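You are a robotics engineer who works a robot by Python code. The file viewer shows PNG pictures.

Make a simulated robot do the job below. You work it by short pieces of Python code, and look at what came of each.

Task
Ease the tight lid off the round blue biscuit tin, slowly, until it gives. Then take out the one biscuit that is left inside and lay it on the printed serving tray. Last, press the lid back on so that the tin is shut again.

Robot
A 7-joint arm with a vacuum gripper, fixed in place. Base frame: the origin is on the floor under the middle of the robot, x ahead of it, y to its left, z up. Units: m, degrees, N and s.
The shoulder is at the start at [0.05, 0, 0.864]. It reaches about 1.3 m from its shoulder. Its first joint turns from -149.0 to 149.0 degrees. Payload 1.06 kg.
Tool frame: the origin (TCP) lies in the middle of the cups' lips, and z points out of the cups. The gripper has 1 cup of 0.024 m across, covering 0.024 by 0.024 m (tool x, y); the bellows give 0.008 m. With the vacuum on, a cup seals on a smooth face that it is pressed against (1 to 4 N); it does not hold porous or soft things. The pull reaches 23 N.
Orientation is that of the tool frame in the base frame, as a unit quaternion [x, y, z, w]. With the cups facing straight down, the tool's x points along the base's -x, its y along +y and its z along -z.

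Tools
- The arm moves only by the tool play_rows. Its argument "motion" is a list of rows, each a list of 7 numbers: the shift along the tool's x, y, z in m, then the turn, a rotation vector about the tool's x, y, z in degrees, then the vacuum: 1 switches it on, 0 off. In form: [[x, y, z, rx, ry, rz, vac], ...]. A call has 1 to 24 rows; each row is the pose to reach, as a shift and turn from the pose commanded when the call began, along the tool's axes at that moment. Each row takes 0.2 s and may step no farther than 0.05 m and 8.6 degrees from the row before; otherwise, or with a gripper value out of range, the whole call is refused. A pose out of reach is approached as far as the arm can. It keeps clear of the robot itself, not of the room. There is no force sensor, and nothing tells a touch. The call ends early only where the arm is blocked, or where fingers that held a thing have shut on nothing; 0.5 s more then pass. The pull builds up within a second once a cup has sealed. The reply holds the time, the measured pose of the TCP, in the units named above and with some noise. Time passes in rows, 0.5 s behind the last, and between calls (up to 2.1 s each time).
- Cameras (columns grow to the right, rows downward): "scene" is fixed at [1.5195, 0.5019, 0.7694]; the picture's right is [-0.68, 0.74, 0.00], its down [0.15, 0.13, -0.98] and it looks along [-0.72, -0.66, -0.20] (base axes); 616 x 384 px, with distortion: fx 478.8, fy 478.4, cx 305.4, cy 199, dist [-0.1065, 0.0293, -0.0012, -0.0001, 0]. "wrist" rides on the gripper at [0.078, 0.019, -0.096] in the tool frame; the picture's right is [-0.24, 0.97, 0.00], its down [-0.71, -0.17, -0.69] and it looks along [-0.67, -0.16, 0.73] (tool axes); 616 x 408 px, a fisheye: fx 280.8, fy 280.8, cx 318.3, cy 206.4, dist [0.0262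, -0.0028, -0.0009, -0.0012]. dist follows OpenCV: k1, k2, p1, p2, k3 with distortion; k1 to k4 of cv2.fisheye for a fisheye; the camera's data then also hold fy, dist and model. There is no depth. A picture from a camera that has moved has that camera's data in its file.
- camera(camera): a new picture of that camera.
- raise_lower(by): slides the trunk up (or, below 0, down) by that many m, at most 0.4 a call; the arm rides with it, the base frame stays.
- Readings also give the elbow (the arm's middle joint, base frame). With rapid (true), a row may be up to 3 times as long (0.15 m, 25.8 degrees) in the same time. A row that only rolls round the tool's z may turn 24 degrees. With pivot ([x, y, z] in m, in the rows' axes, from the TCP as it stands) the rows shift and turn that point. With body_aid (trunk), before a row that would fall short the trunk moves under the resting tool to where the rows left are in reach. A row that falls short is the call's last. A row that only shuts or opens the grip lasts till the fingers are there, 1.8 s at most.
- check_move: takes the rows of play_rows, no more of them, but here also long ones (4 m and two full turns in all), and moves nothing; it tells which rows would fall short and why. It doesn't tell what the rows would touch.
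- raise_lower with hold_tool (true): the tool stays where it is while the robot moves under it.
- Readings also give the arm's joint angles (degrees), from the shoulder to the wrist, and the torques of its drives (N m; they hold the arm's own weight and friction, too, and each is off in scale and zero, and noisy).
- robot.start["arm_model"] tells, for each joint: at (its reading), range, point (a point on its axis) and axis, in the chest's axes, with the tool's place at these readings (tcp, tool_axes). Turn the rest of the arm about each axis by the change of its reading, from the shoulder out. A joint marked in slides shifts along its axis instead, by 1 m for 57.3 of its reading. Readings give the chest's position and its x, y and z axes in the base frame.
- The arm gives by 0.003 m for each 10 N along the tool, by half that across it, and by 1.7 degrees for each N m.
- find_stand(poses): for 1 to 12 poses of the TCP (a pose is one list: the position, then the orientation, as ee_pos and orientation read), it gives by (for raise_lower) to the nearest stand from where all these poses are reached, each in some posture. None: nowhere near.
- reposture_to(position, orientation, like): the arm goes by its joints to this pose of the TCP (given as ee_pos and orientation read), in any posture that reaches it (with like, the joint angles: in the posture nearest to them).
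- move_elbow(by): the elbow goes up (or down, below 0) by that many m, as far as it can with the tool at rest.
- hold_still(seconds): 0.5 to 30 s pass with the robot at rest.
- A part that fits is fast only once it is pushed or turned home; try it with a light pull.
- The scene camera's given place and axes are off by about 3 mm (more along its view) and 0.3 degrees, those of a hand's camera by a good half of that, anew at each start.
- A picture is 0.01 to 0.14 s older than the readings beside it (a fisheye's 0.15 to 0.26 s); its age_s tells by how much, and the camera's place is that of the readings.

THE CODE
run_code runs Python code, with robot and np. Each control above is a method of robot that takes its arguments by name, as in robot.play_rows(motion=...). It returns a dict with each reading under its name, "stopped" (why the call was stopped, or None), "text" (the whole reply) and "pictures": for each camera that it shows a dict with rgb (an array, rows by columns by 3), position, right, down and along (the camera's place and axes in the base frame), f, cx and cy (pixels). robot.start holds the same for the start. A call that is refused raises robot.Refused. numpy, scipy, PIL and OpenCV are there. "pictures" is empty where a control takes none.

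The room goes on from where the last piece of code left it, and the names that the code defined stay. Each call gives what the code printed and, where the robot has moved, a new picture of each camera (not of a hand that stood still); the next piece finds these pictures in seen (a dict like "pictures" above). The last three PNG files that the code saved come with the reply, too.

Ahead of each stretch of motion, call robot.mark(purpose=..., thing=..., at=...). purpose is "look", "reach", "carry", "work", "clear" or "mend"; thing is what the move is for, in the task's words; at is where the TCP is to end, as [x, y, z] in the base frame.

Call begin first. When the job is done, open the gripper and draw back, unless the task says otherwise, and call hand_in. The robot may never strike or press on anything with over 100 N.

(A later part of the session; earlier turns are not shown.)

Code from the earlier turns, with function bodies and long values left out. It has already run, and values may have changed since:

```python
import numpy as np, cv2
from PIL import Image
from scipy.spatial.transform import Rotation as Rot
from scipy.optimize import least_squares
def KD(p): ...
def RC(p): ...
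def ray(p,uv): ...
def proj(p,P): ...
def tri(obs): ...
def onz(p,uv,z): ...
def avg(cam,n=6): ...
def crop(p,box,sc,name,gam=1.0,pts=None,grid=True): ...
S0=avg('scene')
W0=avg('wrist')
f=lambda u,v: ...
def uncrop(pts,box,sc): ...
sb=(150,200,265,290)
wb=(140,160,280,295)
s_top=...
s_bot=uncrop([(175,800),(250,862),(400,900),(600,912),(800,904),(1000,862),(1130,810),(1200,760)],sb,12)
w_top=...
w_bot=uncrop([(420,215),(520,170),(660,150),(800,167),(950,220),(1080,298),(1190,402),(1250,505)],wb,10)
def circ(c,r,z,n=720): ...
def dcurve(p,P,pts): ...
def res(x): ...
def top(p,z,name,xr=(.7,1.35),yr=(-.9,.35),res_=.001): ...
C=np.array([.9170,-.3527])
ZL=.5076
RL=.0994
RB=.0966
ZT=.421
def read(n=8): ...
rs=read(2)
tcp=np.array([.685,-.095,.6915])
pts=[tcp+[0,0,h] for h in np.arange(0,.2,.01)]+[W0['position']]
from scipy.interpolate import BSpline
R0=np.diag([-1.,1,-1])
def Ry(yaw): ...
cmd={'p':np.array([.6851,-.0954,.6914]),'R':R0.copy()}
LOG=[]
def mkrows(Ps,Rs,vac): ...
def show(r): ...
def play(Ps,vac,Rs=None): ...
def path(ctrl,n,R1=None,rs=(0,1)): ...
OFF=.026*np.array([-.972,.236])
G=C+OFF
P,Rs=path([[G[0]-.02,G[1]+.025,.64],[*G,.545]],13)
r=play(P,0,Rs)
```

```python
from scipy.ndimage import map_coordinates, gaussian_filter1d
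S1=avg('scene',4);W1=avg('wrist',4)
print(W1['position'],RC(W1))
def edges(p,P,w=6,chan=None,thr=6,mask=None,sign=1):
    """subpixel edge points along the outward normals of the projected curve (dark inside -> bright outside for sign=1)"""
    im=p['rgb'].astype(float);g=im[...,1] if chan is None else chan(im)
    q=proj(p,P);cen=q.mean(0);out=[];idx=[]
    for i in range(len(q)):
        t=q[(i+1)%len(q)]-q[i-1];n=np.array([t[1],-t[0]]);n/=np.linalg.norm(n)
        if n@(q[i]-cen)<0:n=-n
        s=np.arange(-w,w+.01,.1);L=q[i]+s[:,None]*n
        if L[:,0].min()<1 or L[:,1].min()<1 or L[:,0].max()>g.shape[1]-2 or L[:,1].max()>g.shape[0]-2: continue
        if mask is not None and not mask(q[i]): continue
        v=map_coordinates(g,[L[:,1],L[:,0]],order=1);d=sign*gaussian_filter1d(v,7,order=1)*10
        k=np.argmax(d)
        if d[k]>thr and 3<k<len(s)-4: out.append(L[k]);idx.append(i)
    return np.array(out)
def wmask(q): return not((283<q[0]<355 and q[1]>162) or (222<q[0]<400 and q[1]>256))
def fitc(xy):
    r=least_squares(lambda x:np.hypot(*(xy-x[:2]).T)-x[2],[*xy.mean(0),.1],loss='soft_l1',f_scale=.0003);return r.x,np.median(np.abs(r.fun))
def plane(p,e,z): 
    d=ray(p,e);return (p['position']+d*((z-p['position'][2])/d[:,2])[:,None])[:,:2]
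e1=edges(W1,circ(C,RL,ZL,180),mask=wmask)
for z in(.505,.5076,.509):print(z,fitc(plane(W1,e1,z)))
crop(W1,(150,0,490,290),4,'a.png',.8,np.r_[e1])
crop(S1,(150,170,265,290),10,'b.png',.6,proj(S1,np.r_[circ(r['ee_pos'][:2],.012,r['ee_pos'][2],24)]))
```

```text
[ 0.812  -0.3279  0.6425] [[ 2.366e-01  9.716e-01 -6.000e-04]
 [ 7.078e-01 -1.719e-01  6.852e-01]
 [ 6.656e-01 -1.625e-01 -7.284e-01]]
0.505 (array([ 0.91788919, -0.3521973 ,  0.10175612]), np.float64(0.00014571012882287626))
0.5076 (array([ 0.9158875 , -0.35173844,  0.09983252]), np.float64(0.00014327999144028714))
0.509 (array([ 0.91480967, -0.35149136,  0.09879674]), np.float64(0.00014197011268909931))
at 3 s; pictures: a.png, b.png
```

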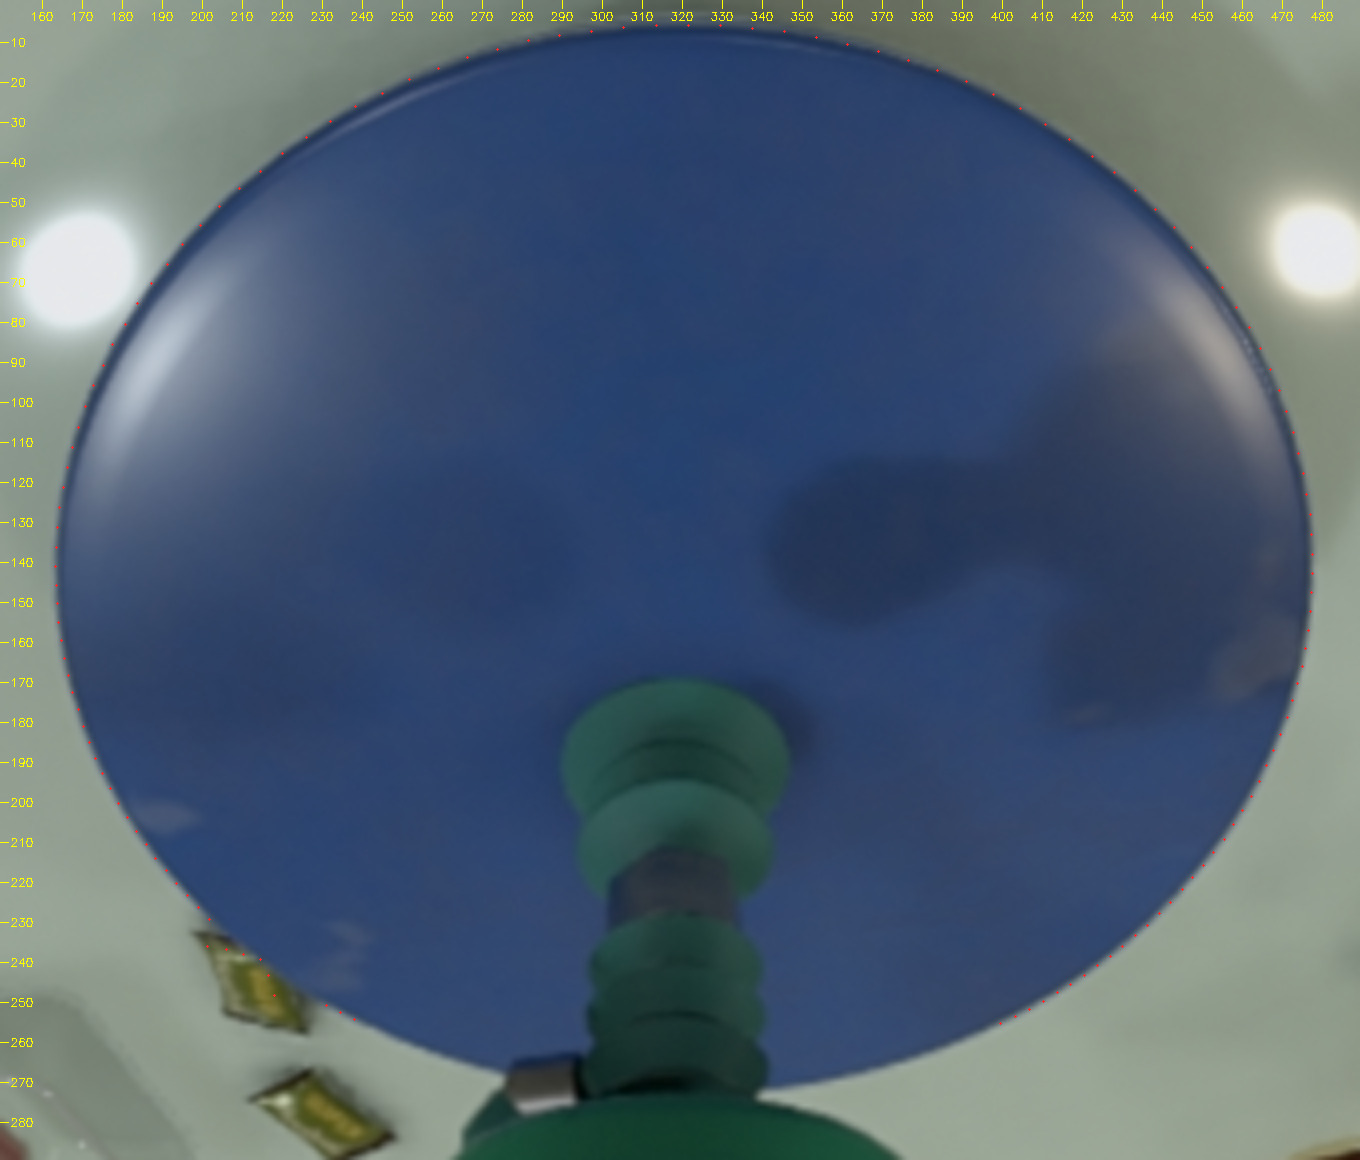

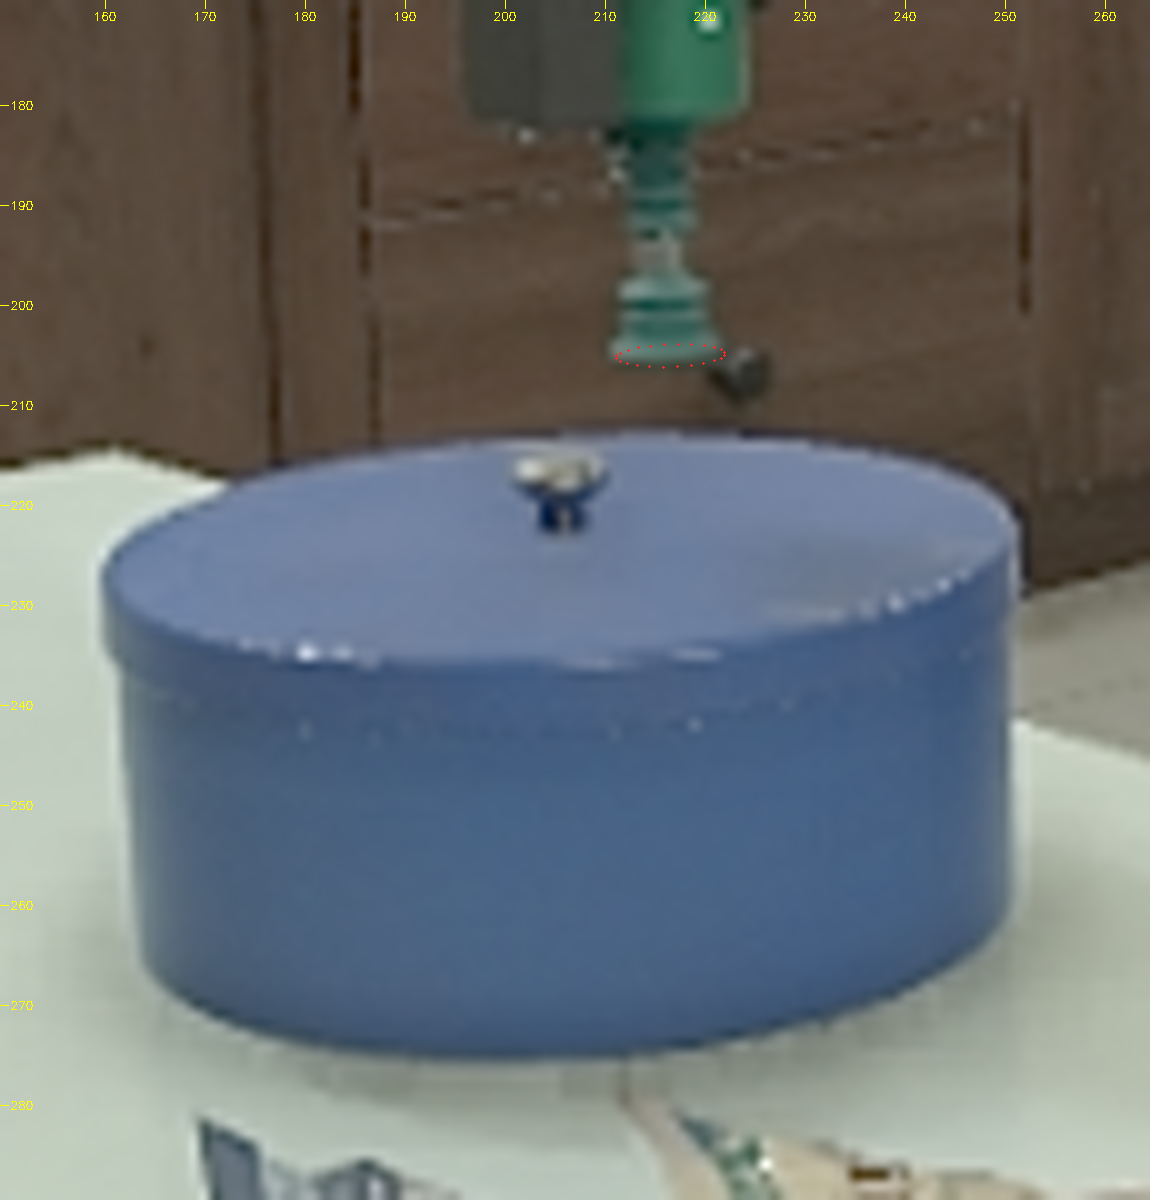

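```python
zs=[.538,.527,.517,.511,.507,.5045,.504]
r=play([[*G,z] for z in zs],[0,0,0,0,1,1,1]);print(r['text'])
S2=avg('scene',4);W2=avg('wrist',4)
e2=edges(W2,circ([.916,-.3517],RL,ZL,180),mask=wmask)
for z in(.505,.5076,.509):print(z,fitc(plane(W2,e2,z)))
crop(S2,(150,170,265,290),10,'b.png',.6,proj(S2,np.r_[circ(r['ee_pos'][:2],.012,r['ee_pos'][2],24)]))
a=np.hstack([W1['rgb'][155:285,275:365],W2['rgb'][155:285,275:365]]);crop({'rgb':a},(0,0,180,130),7,'a.png',.6)
```

```text
t 4.7 stop None ee [0.8915, -0.345, 0.5083] cmd [ 0.8917 -0.3466  0.504 ] d_mm [-0.2  1.6  4.3] rot [0.   0.11 0.  ] 
   tq [-0.98, 0.64, 0.98, 3.62, -0.4, 0.13, 0.27]
time_s: 4.7
ee_pos: [0.8915, -0.345, 0.5083]
orientation: [0.0, 1.0, 0.0, -0.001]
joint angles: [22.3, 79.8, 12.9, 12.5, 0.0, -79.8, -22.3]
joint torques: [-0.98, 0.64, 0.98, 3.62, -0.4, 0.13, 0.27]
elbow: [0.7997, -0.3073, 0.7194]
joints allow a turn about the tool's z of: [190.0, -150.0]
trunk travel left (down, up): [-0.359, 0.351]
chest position: [-0.0002, -0.0003, 0.8634]
chest axes: [[1.0, 0.0001, 0.0006], [-0.0001, 1.0, -0.0003], [-0.0006, 0.0003, 1.0]]
0.505 (array([ 0.91772406, -0.35208816,  0.10155869]), np.float64(0.00020612028585440673))
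0.5076 (array([ 0.91489117, -0.35142527,  0.09887535]), np.float64(0.00020083910214016565))
0.509 (array([ 0.91336577, -0.35106832,  0.09743048]), np.float64(0.00019799350520970788))
at 5 s; pictures: scene, wrist, b.png, a.png
```

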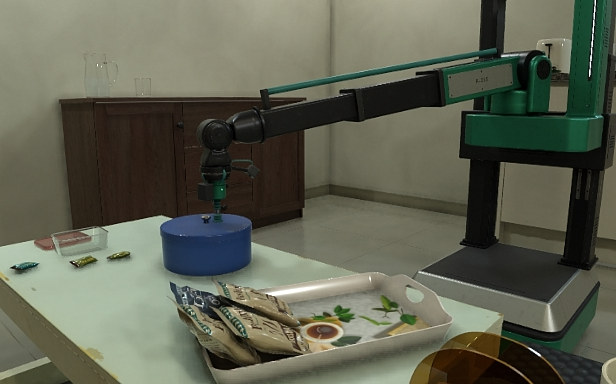

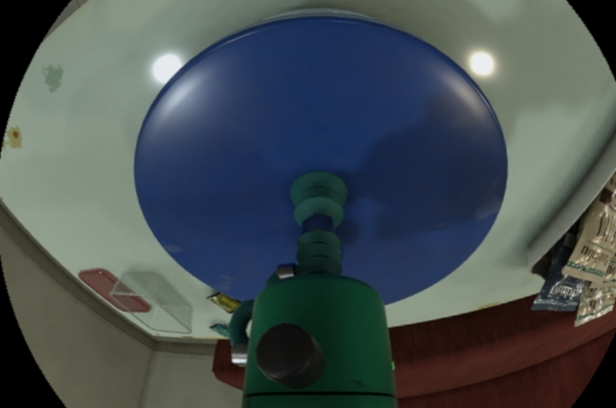

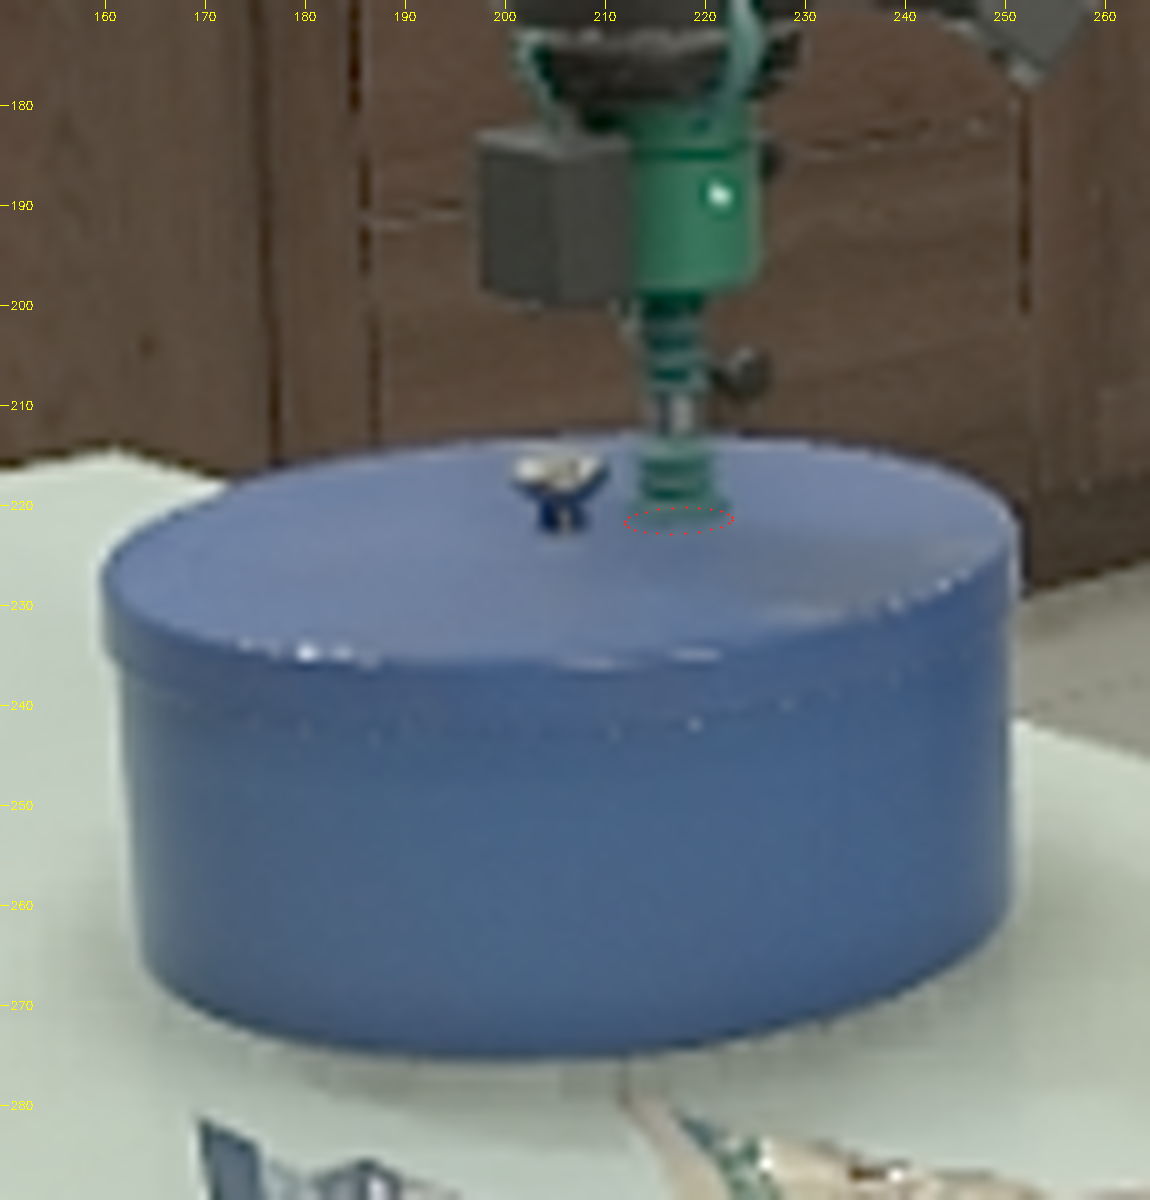

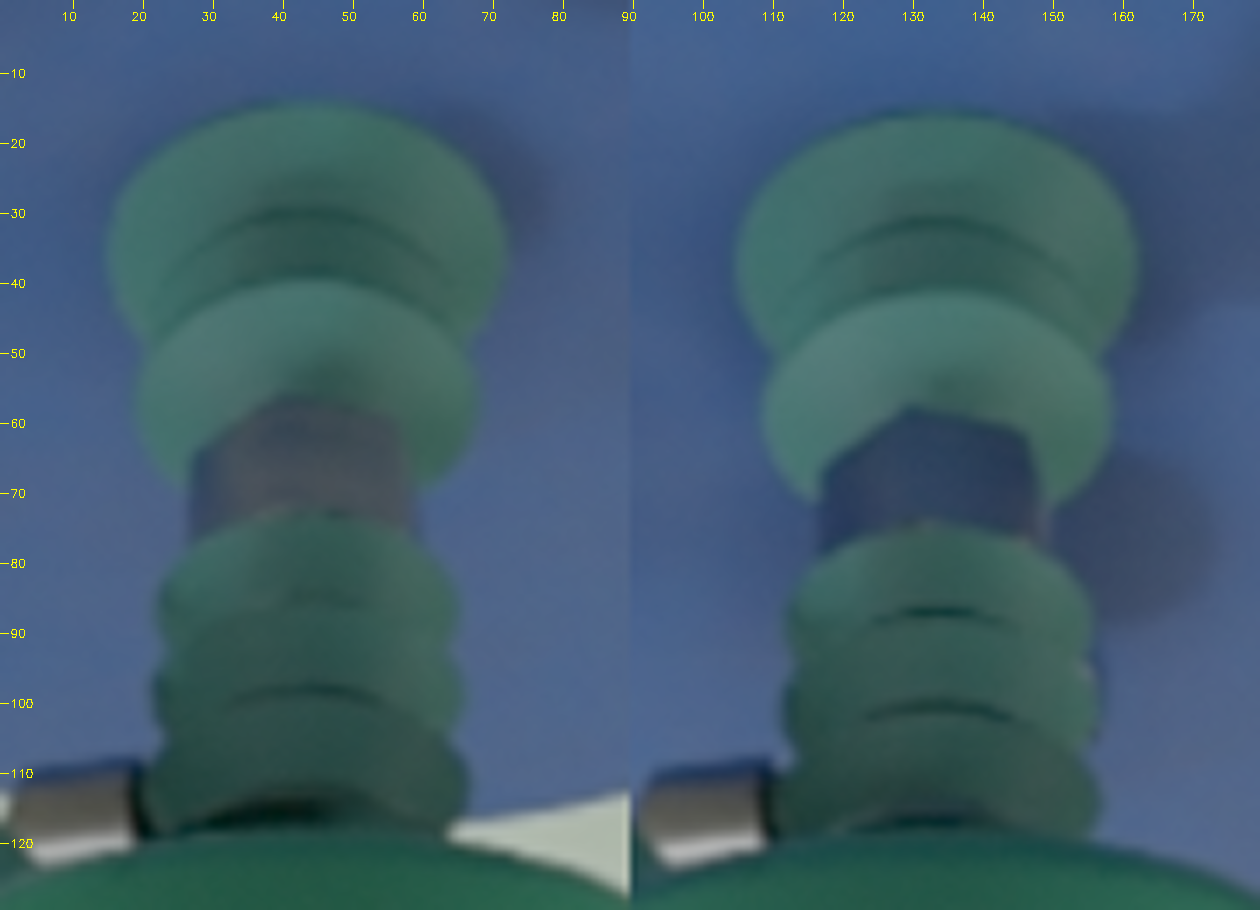

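```python
robot.mark(purpose='work',thing='tight lid of the blue biscuit tin',at=[float(G[0]),float(G[1]),.53])
r=play([[*G,z] for z in np.linspace(.504,.514,25)[1:]],1)
S3=avg('scene',4);W3=avg('wrist',4)
e3=edges(W3,circ([.916,-.3517],RL,ZL+.006,180),mask=wmask,w=10)
for z in(.505,.5076,.511,.514):print(z,fitc(plane(W3,e3,z)))
def side(ps,box,sc,name,gam=.7):
    x0,y0,x1,y1=box;a=np.hstack([p['rgb'][y0:y1,x0:x1] for p in ps]);crop({'rgb':a},(0,0,a.shape[1],a.shape[0]),sc,name,gam)
pts=np.r_[circ(C,RL,ZL,90),circ(C,RL,ZL-.016,90),circ(C,RB,ZT,90)]
crop(S3,sb,12,'a.png',.7,proj(S3,pts))
```

```text
t 9.7 stop None ee [0.892, -0.3462, 0.5128] cmd [ 0.8917 -0.3466  0.514 ] d_mm [ 0.3  0.4 -1.2] rot [0.   0.23 0.  ] 
   tq [-1.95, 8.8, -3.05, 0.39, -0.16, -0.18, 0.3]
0.505 (array([ 0.92110613, -0.35277892,  0.10364974]), np.float64(0.0003210777898924738))
0.5076 (array([ 0.91836469, -0.35214585,  0.10103191]), np.float64(0.00031403322935318057))
0.511 (array([ 0.91477982, -0.35131799,  0.09760866]), np.float64(0.00030476287144551306))
0.514 (array([ 0.91161679, -0.35058754,  0.0945882 ]), np.float64(0.00029652418091767607))
at 10 s; pictures: scene, wrist, a.png
```

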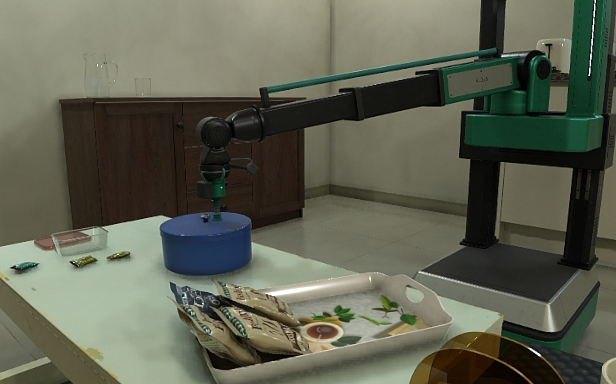

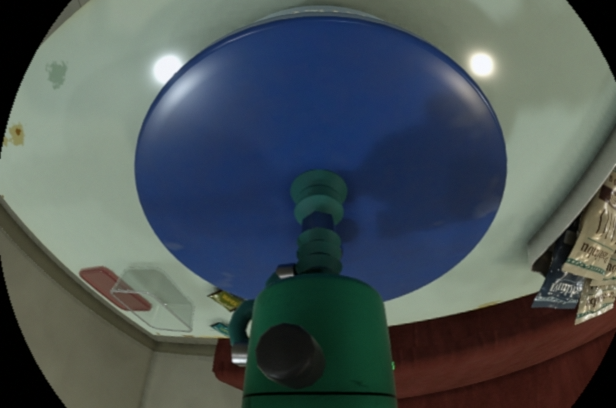

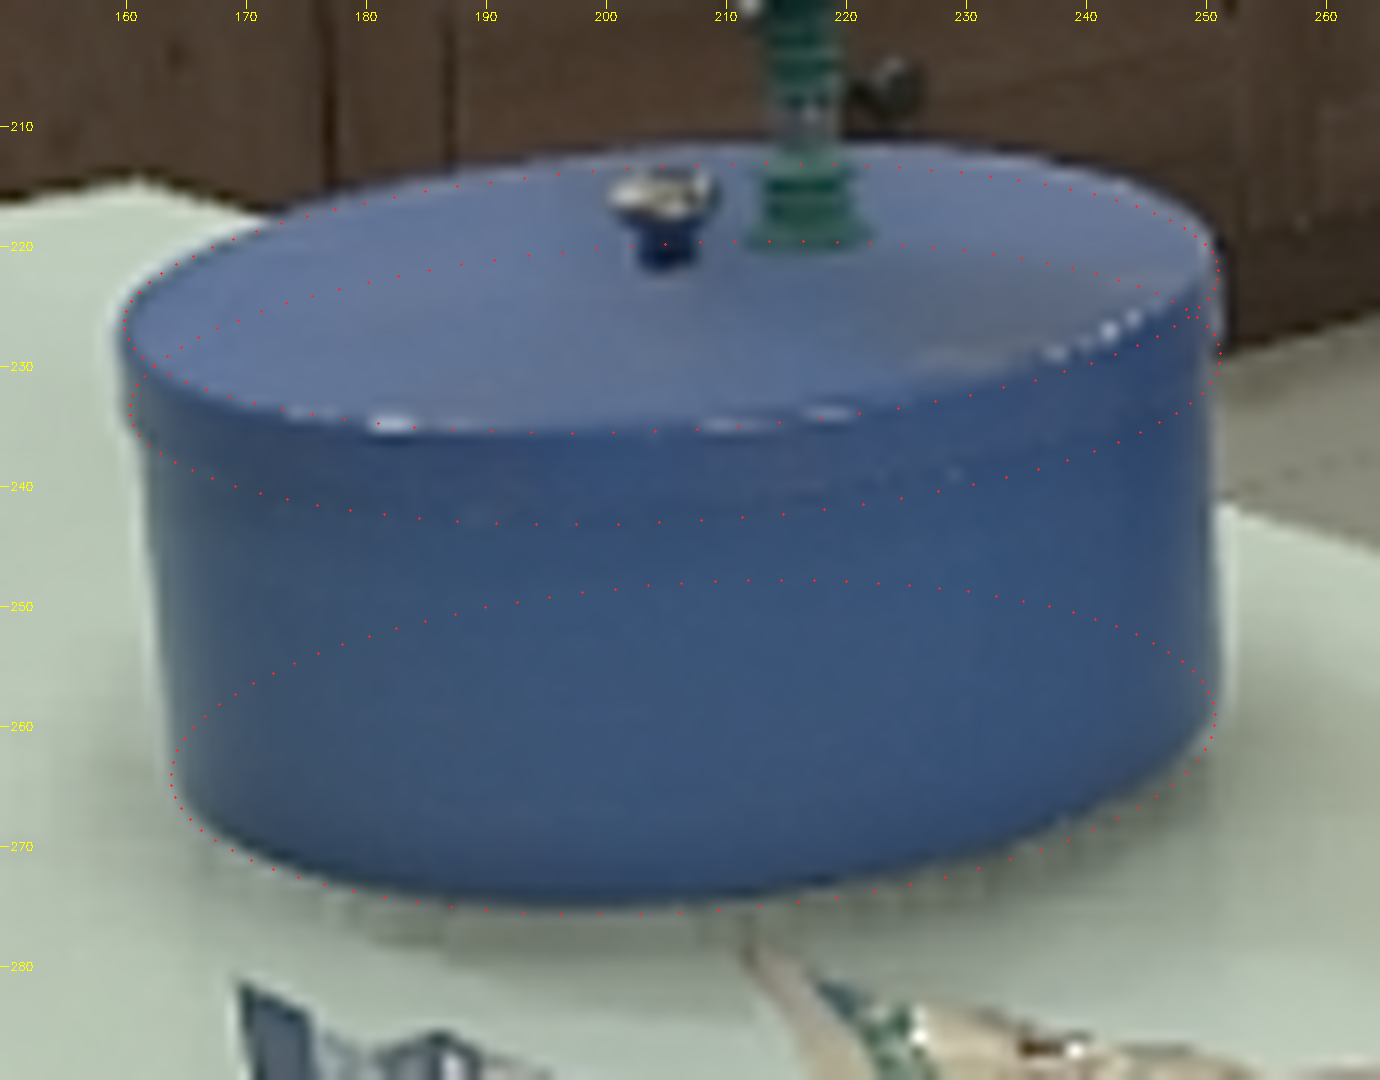

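```python
r=robot.hold_still(seconds=3);show(r)
S4=avg('scene',4);W4=avg('wrist',4)
crop(S4,sb,12,'a.png',.7,proj(S4,pts))
d=np.hstack([(S3['rgb']-S2['rgb'])[190:290,150:265],(S4['rgb']-S3['rgb'])[190:290,150:265]])*3+128
crop({'rgb':d},(0,0,230,100),6,'b.png')
a=np.vstack([p['rgb'][0:50,220:420] for p in (W2,W3,W4)]);crop({'rgb':a},(0,0,200,150),7,'c.png',.7)
```

```text
t 12.7 stop None ee [0.892, -0.3462, 0.5128] cmd [ 0.8917 -0.3466  0.514 ] d_mm [ 0.3  0.4 -1.2] rot [0.   0.11 0.  ] 
   tq [-2.02, 9.14, -2.85, 0.13, -0.22, -0.26, 0.33]
at 13 s; pictures: scene, wrist, a.png, b.png, c.png
```

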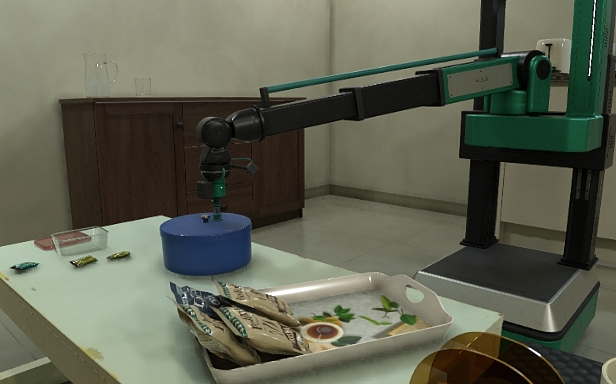

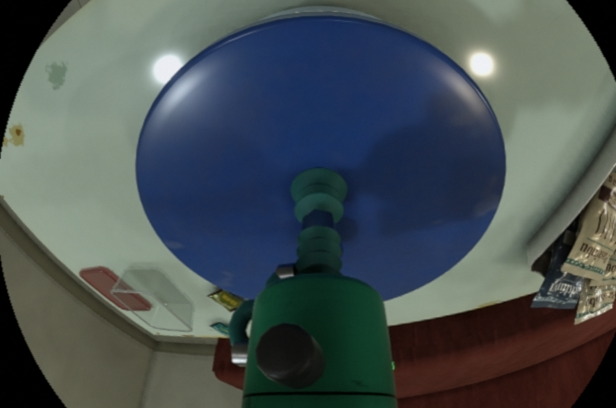

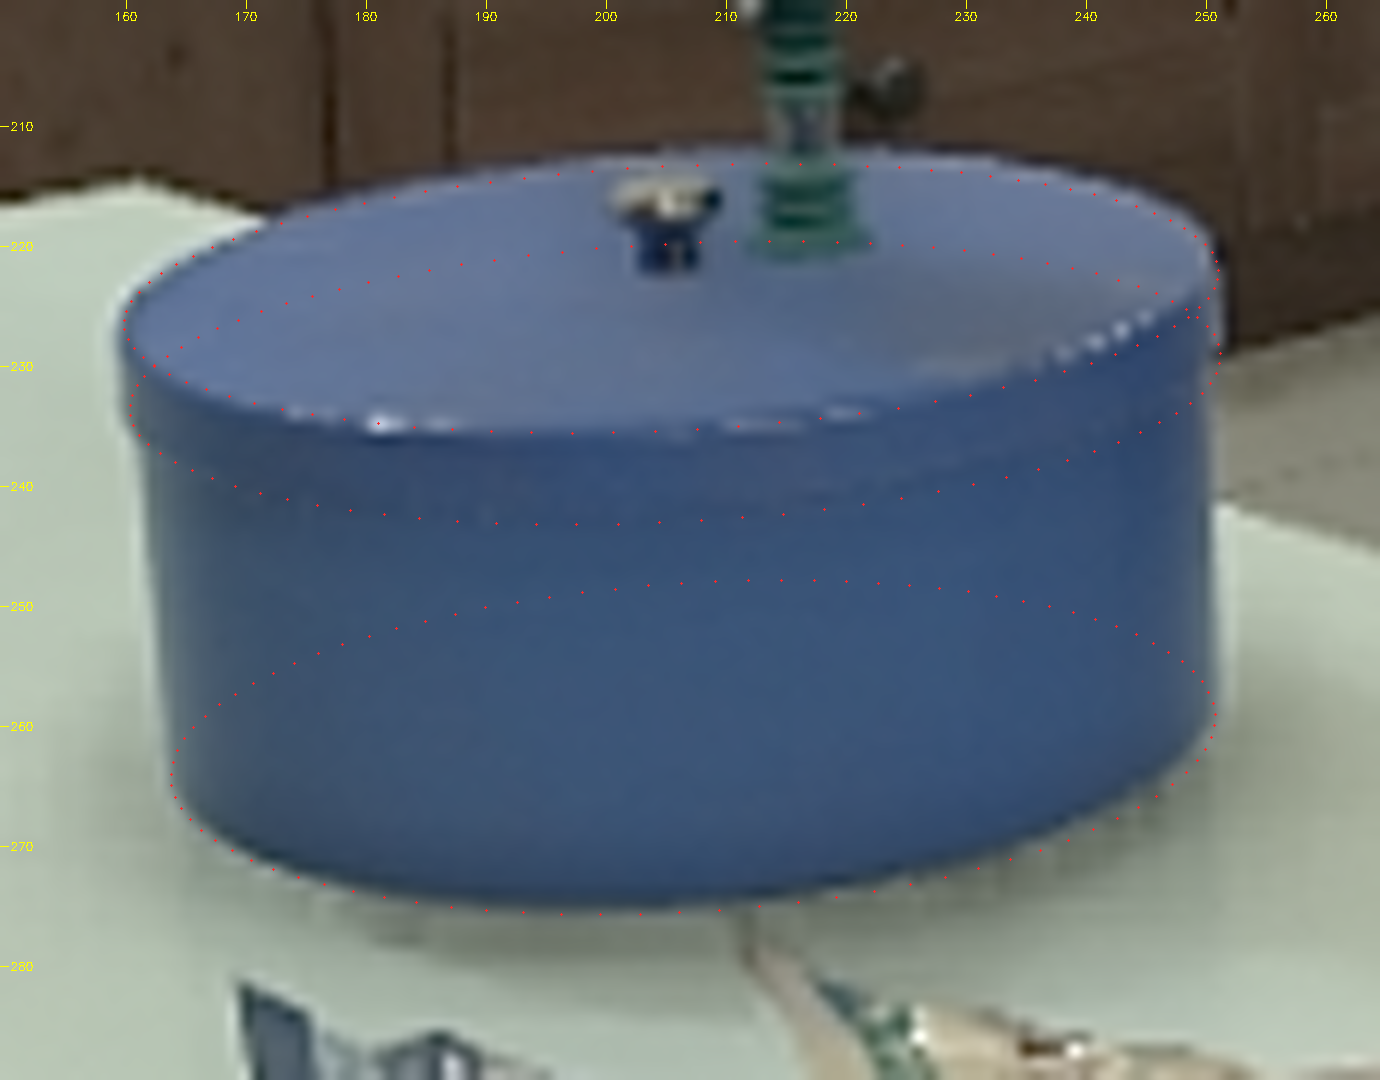

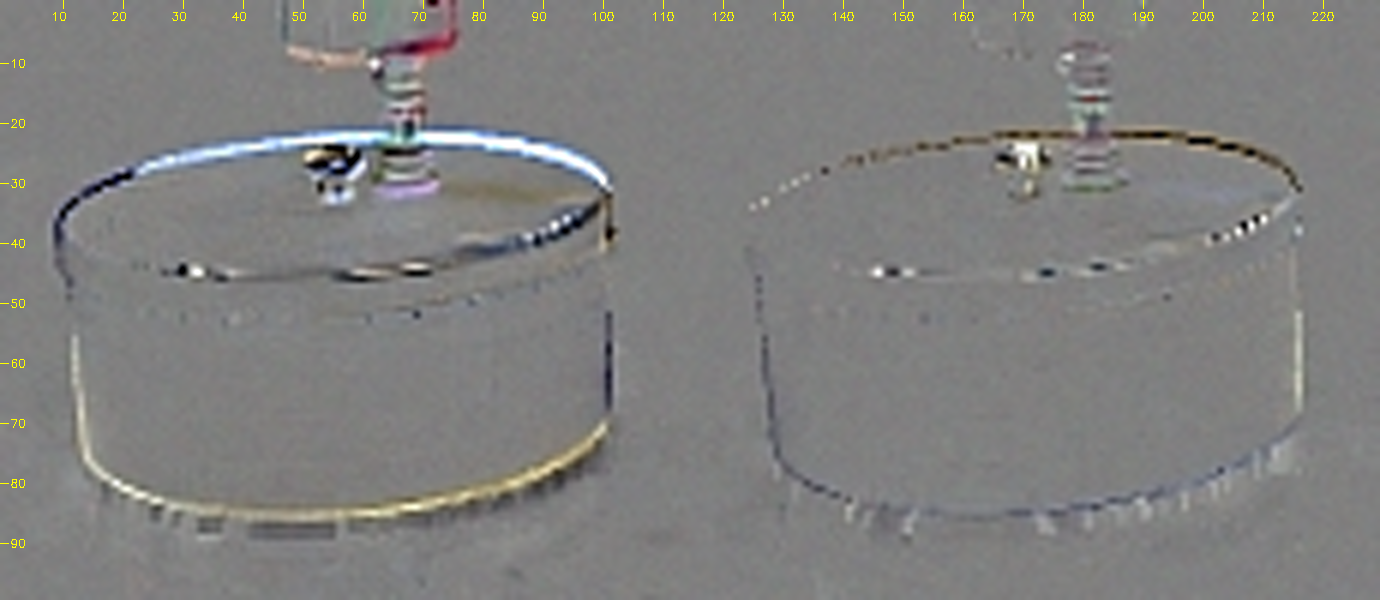

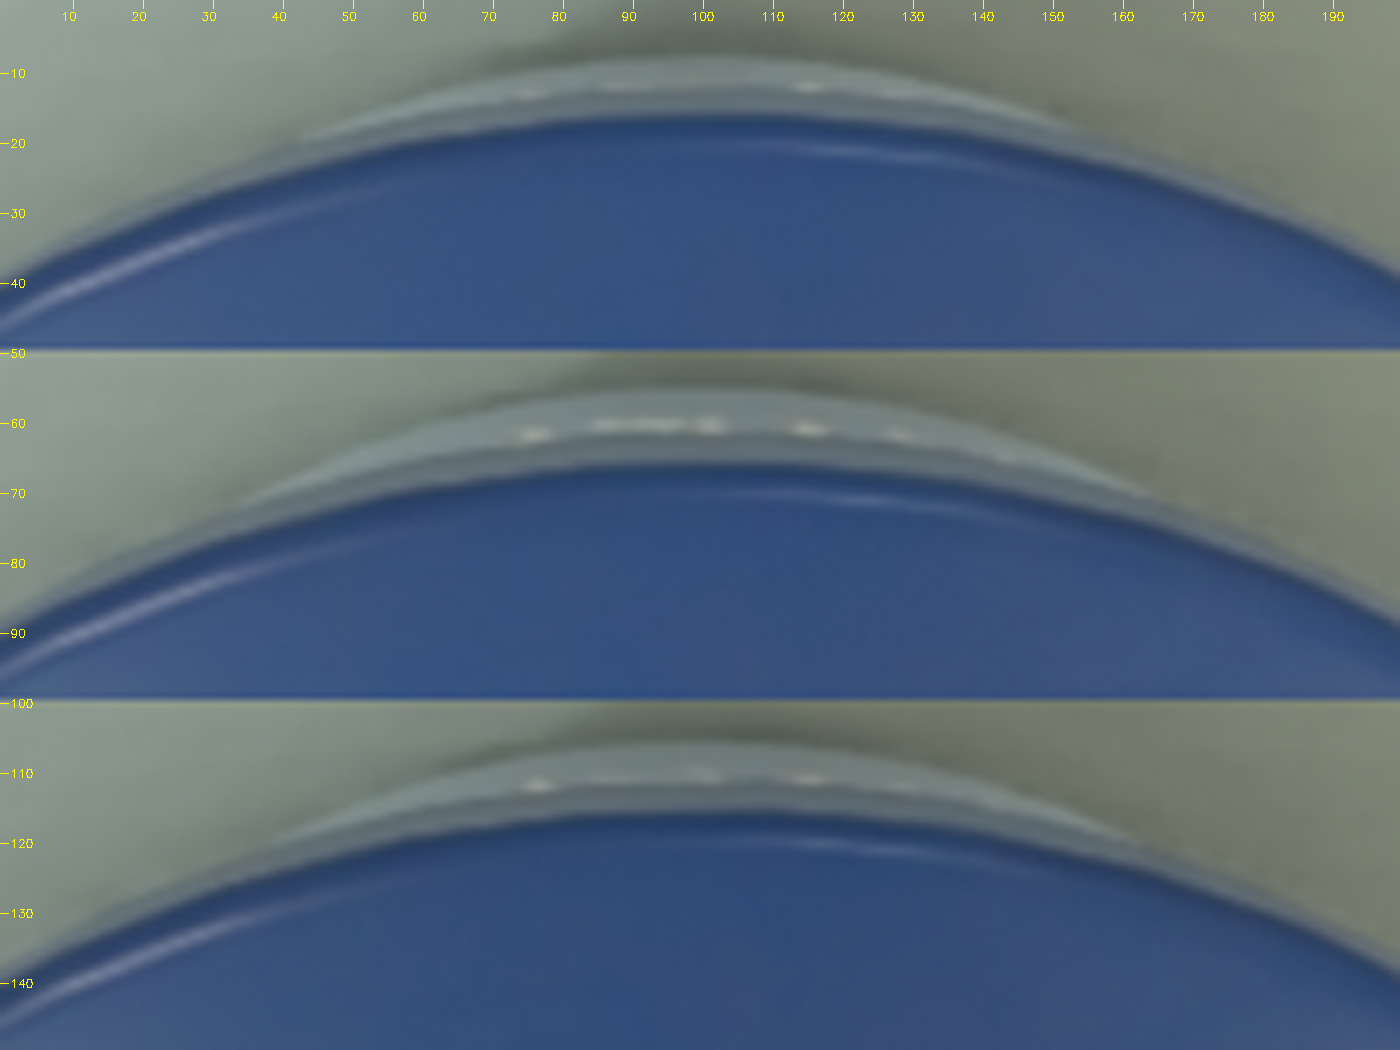

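```python
r=play([[*G,z] for z in np.linspace(.514,.522,25)[1:]],1)
S5=avg('scene',4);W5=avg('wrist',4)
crop(S5,sb,12,'a.png',.7,proj(S5,pts))
a=np.hstack([p['rgb'][145:285,275:365] for p in (W1,W2,W4,W5)]);crop({'rgb':a},(0,0,360,140),4,'b.png',.6)
```

```text
t 17.6 stop None ee [0.8897, -0.3467, 0.5198] cmd [ 0.8917 -0.3466  0.522 ] d_mm [-2.  -0.1 -2.2] rot [0.   0.23 0.  ] 
   tq [-2.14, 9.18, -3.08, -0.12, -0.21, -0.26, 0.31]
at 18 s; pictures: scene, wrist, a.png, b.png
```

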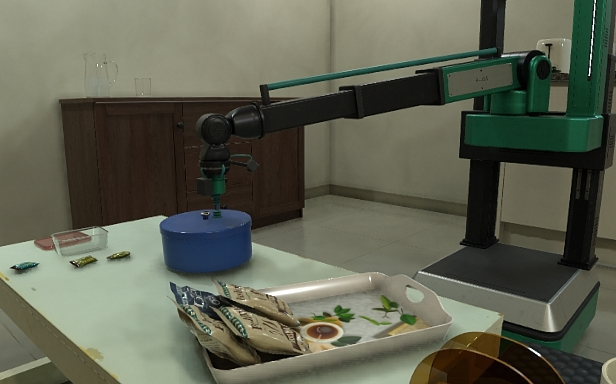

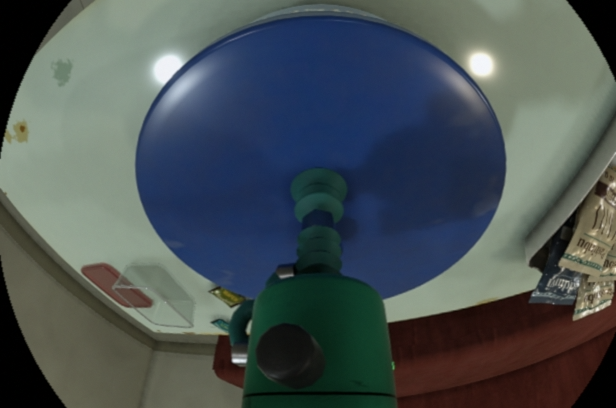

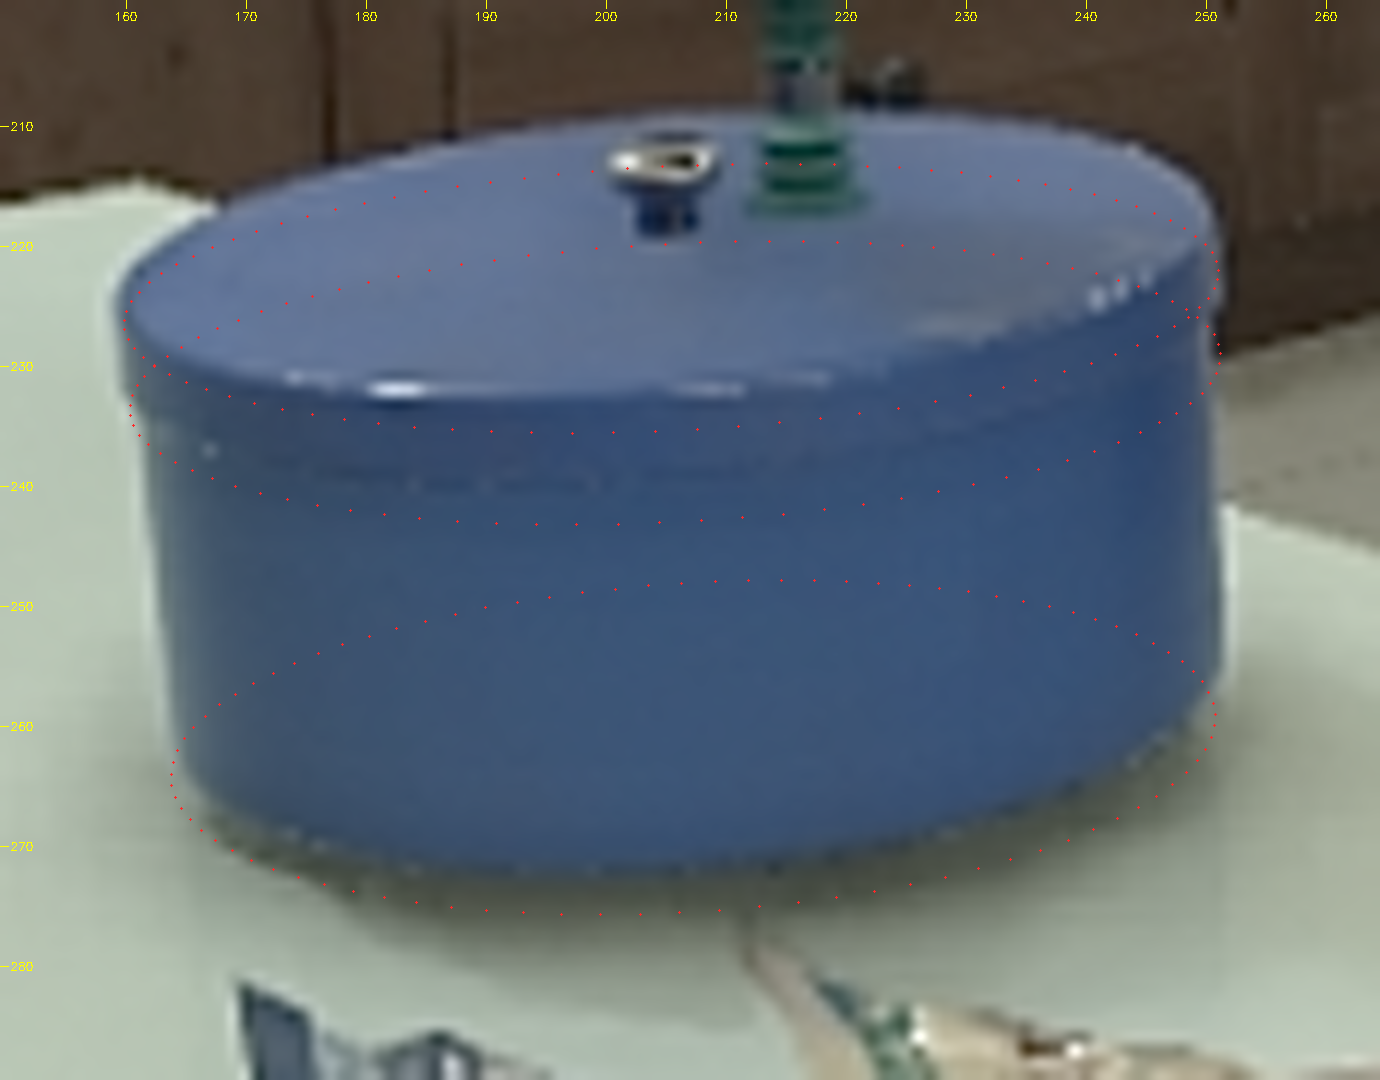

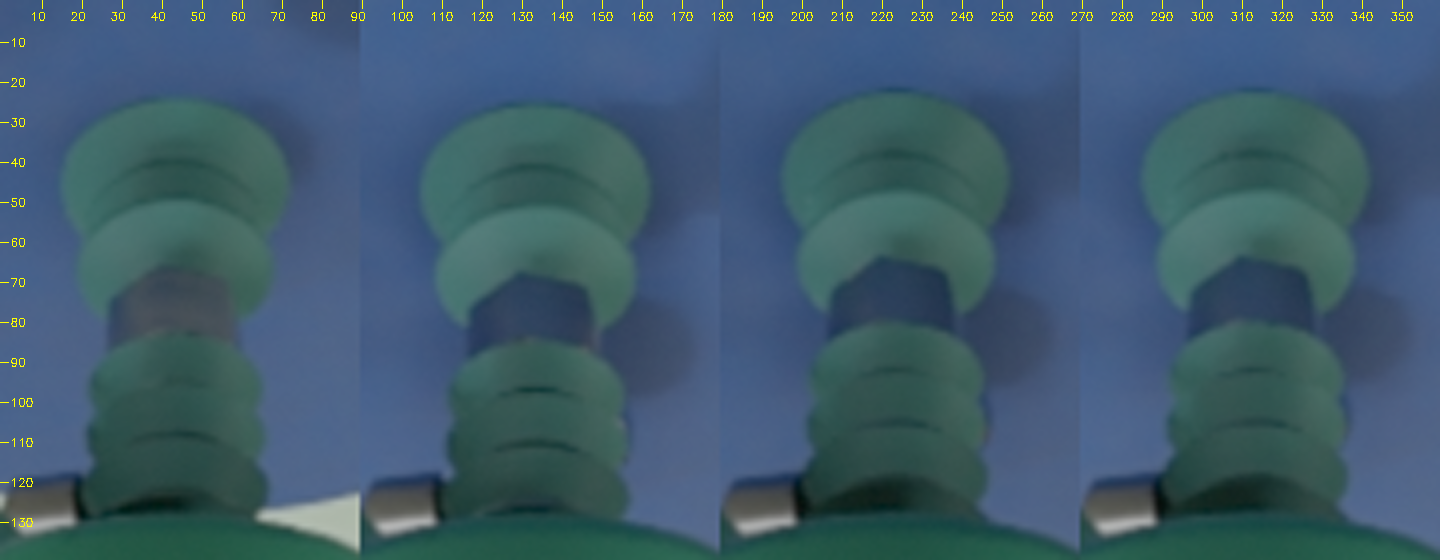

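```python
def circ3(c,r,h,tilt,n=360):
    Rm=Rot.from_rotvec([tilt[0],tilt[1],0]).as_matrix();return circ([0,0],r,h,n)@Rm.T+c
blue=lambda im:(im[...,0]+im[...,1])/2-im[...,2]
def lin(p): 
    q=dict(p);q['rgb']=255*(np.clip(p['rgb'],0,255)/255)**1.0;return q
def vedge(p,u,v0,w,chan):
    g=chan(p['rgb'].astype(float));v0=int(round(v0));col=g[v0-w-1:v0+w+2,u]
    d=np.diff(col);k=np.argmax(np.abs(d));lo=max(k-1,0);hi=min(k+2,len(d));dd=np.clip(d[lo:hi]*np.sign(d[k]),0,None)
    return v0-w-1+.5+(dd*np.arange(lo,hi)).sum()/dd.sum()
def curve_v(p,P,u,upper):
    q=proj(p,P);m=np.abs(q[:,0]-u)<.8;return q[m,1].min() if upper else q[m,1].max()
us=np.arange(176,242)
def prof(p,dz=0,dzb=None):
    dzb=dz if dzb is None else dzb
    t=np.array([vedge(p,u,curve_v(p,circ(C,RL,ZL+dz),u,True),3,lambda im:im[...,2]) for u in us])
    b=np.array([vedge(p,u,curve_v(p,circ(C,RB,ZT+dzb),u,False),3,blue) for u in us])
    return t,b
t0,b0=prof(S0);ok=(us<210)|(us>228)
for n,p,dz in(('S1',S1,0),('S2',S2,0),('S3',S3,.002),('S4',S4,.002),('S5',S5,.008)):
    t,b=prof(p,dz);print(n,'top',np.polyfit(us[ok]-205,(t0-t)[ok],1).round(3),'bot',np.polyfit(us[ok]-205,(b0-b)[ok],1).round(3))
for p in (W0,W1,W2,W3,W4,W5): print(p['position'],p['along'])
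a=np.vstack([p['rgb'][0:50,220:420] for p in (W2,W4,W5)]);crop({'rgb':a},(0,0,200,150),7,'c.png',.7)
```

```text
S1 top [-0.    -0.015] bot [-0.     0.029]
S2 top [-0.001 -0.086] bot [0.002 0.028]
S3 top [0.018 0.996] bot [0.015 0.781]
S4 top [0.009 0.776] bot [0.011 0.576]
S5 top [0.022 3.414] bot [0.021 3.442]
[ 0.6059 -0.0769  0.7874] [ 0.6666 -0.1616 -0.7276]
[ 0.812  -0.3279  0.6425] [ 0.6656 -0.1625 -0.7284]
[ 0.8105 -0.327   0.6034] [ 0.666  -0.1635 -0.728 ]
[ 0.8126 -0.3277  0.608 ] [ 0.6637 -0.1612 -0.7304]
[ 0.8125 -0.3276  0.608 ] [ 0.6646 -0.1613 -0.7296]
[ 0.8122 -0.3272  0.6163] [ 0.6627 -0.1611 -0.7313]
at 18 s; pictures: c.png
```

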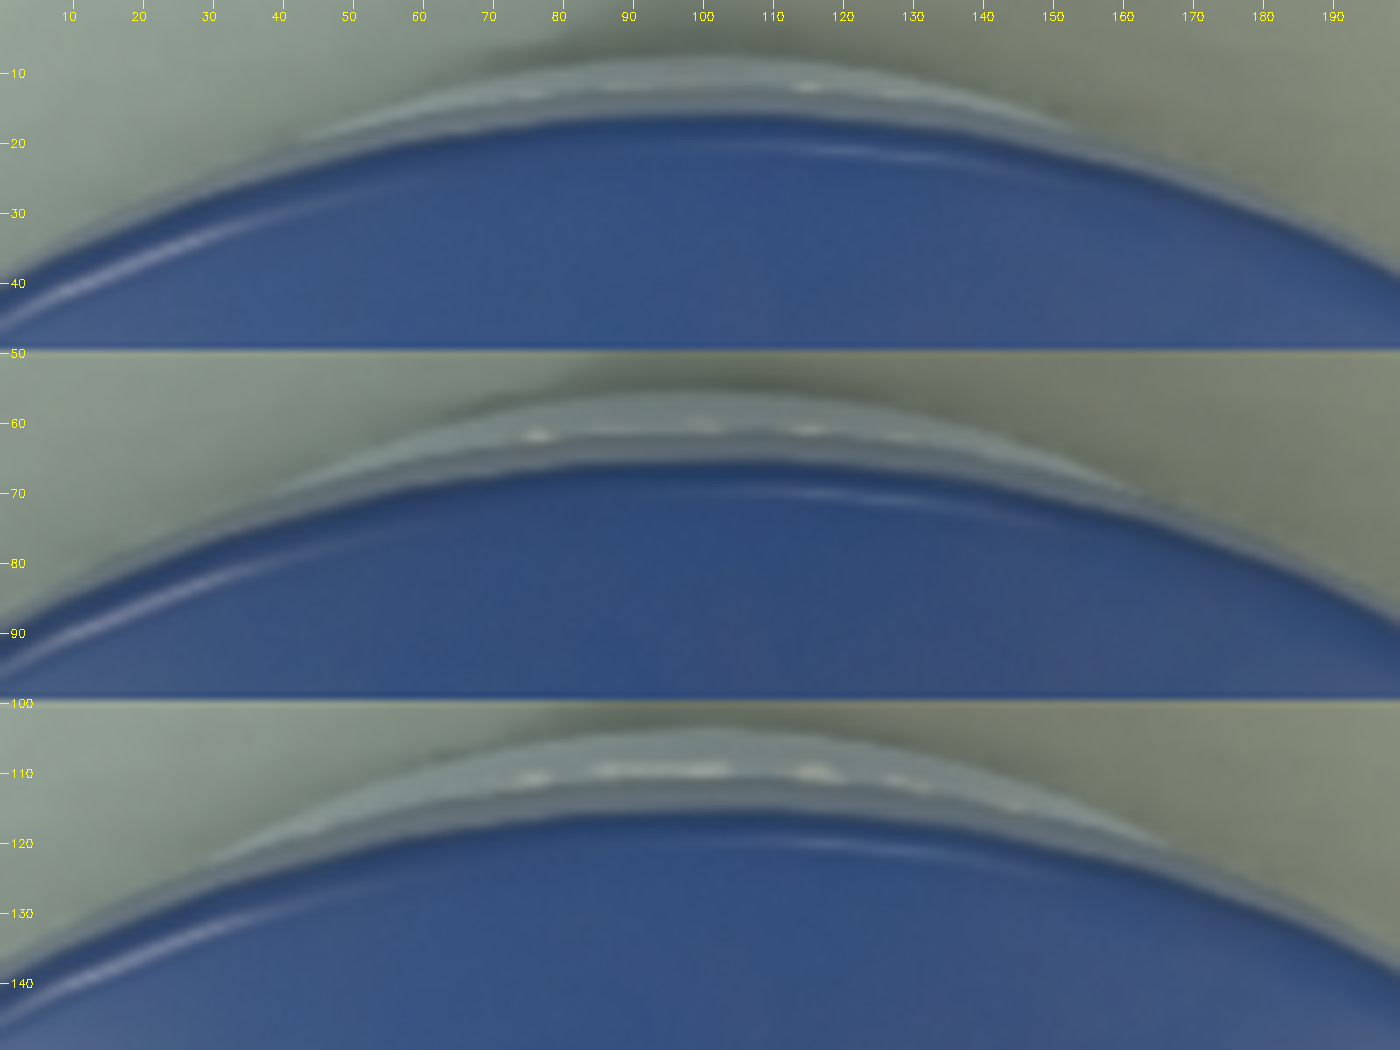

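```python
r=robot.hold_still(seconds=6);show(r)
S6=avg('scene',4);W6=avg('wrist',4)
crop(S6,sb,12,'a.png',.7,proj(S6,pts))
t,b=prof(S6,.008);print('top',np.polyfit(us[ok]-205,(t0-t)[ok],1).round(3),'bot',np.polyfit(us[ok]-205,(b0-b)[ok],1).round(3))
print(W6['position'],W6['along'])
```

```text
t 23.6 stop None ee [0.8897, -0.3467, 0.5198] cmd [ 0.8917 -0.3466  0.522 ] d_mm [-2.  -0.1 -2.2] rot [0.   0.23 0.  ] 
   tq [-1.45, 9.22, -3.45, -0.47, -0.2, -0.2, 0.33]
top [0.026 3.366] bot [0.024 3.315]
[ 0.8122 -0.3272  0.6163] [ 0.6627 -0.1612 -0.7313]
at 24 s; pictures: scene, wrist, a.png
```

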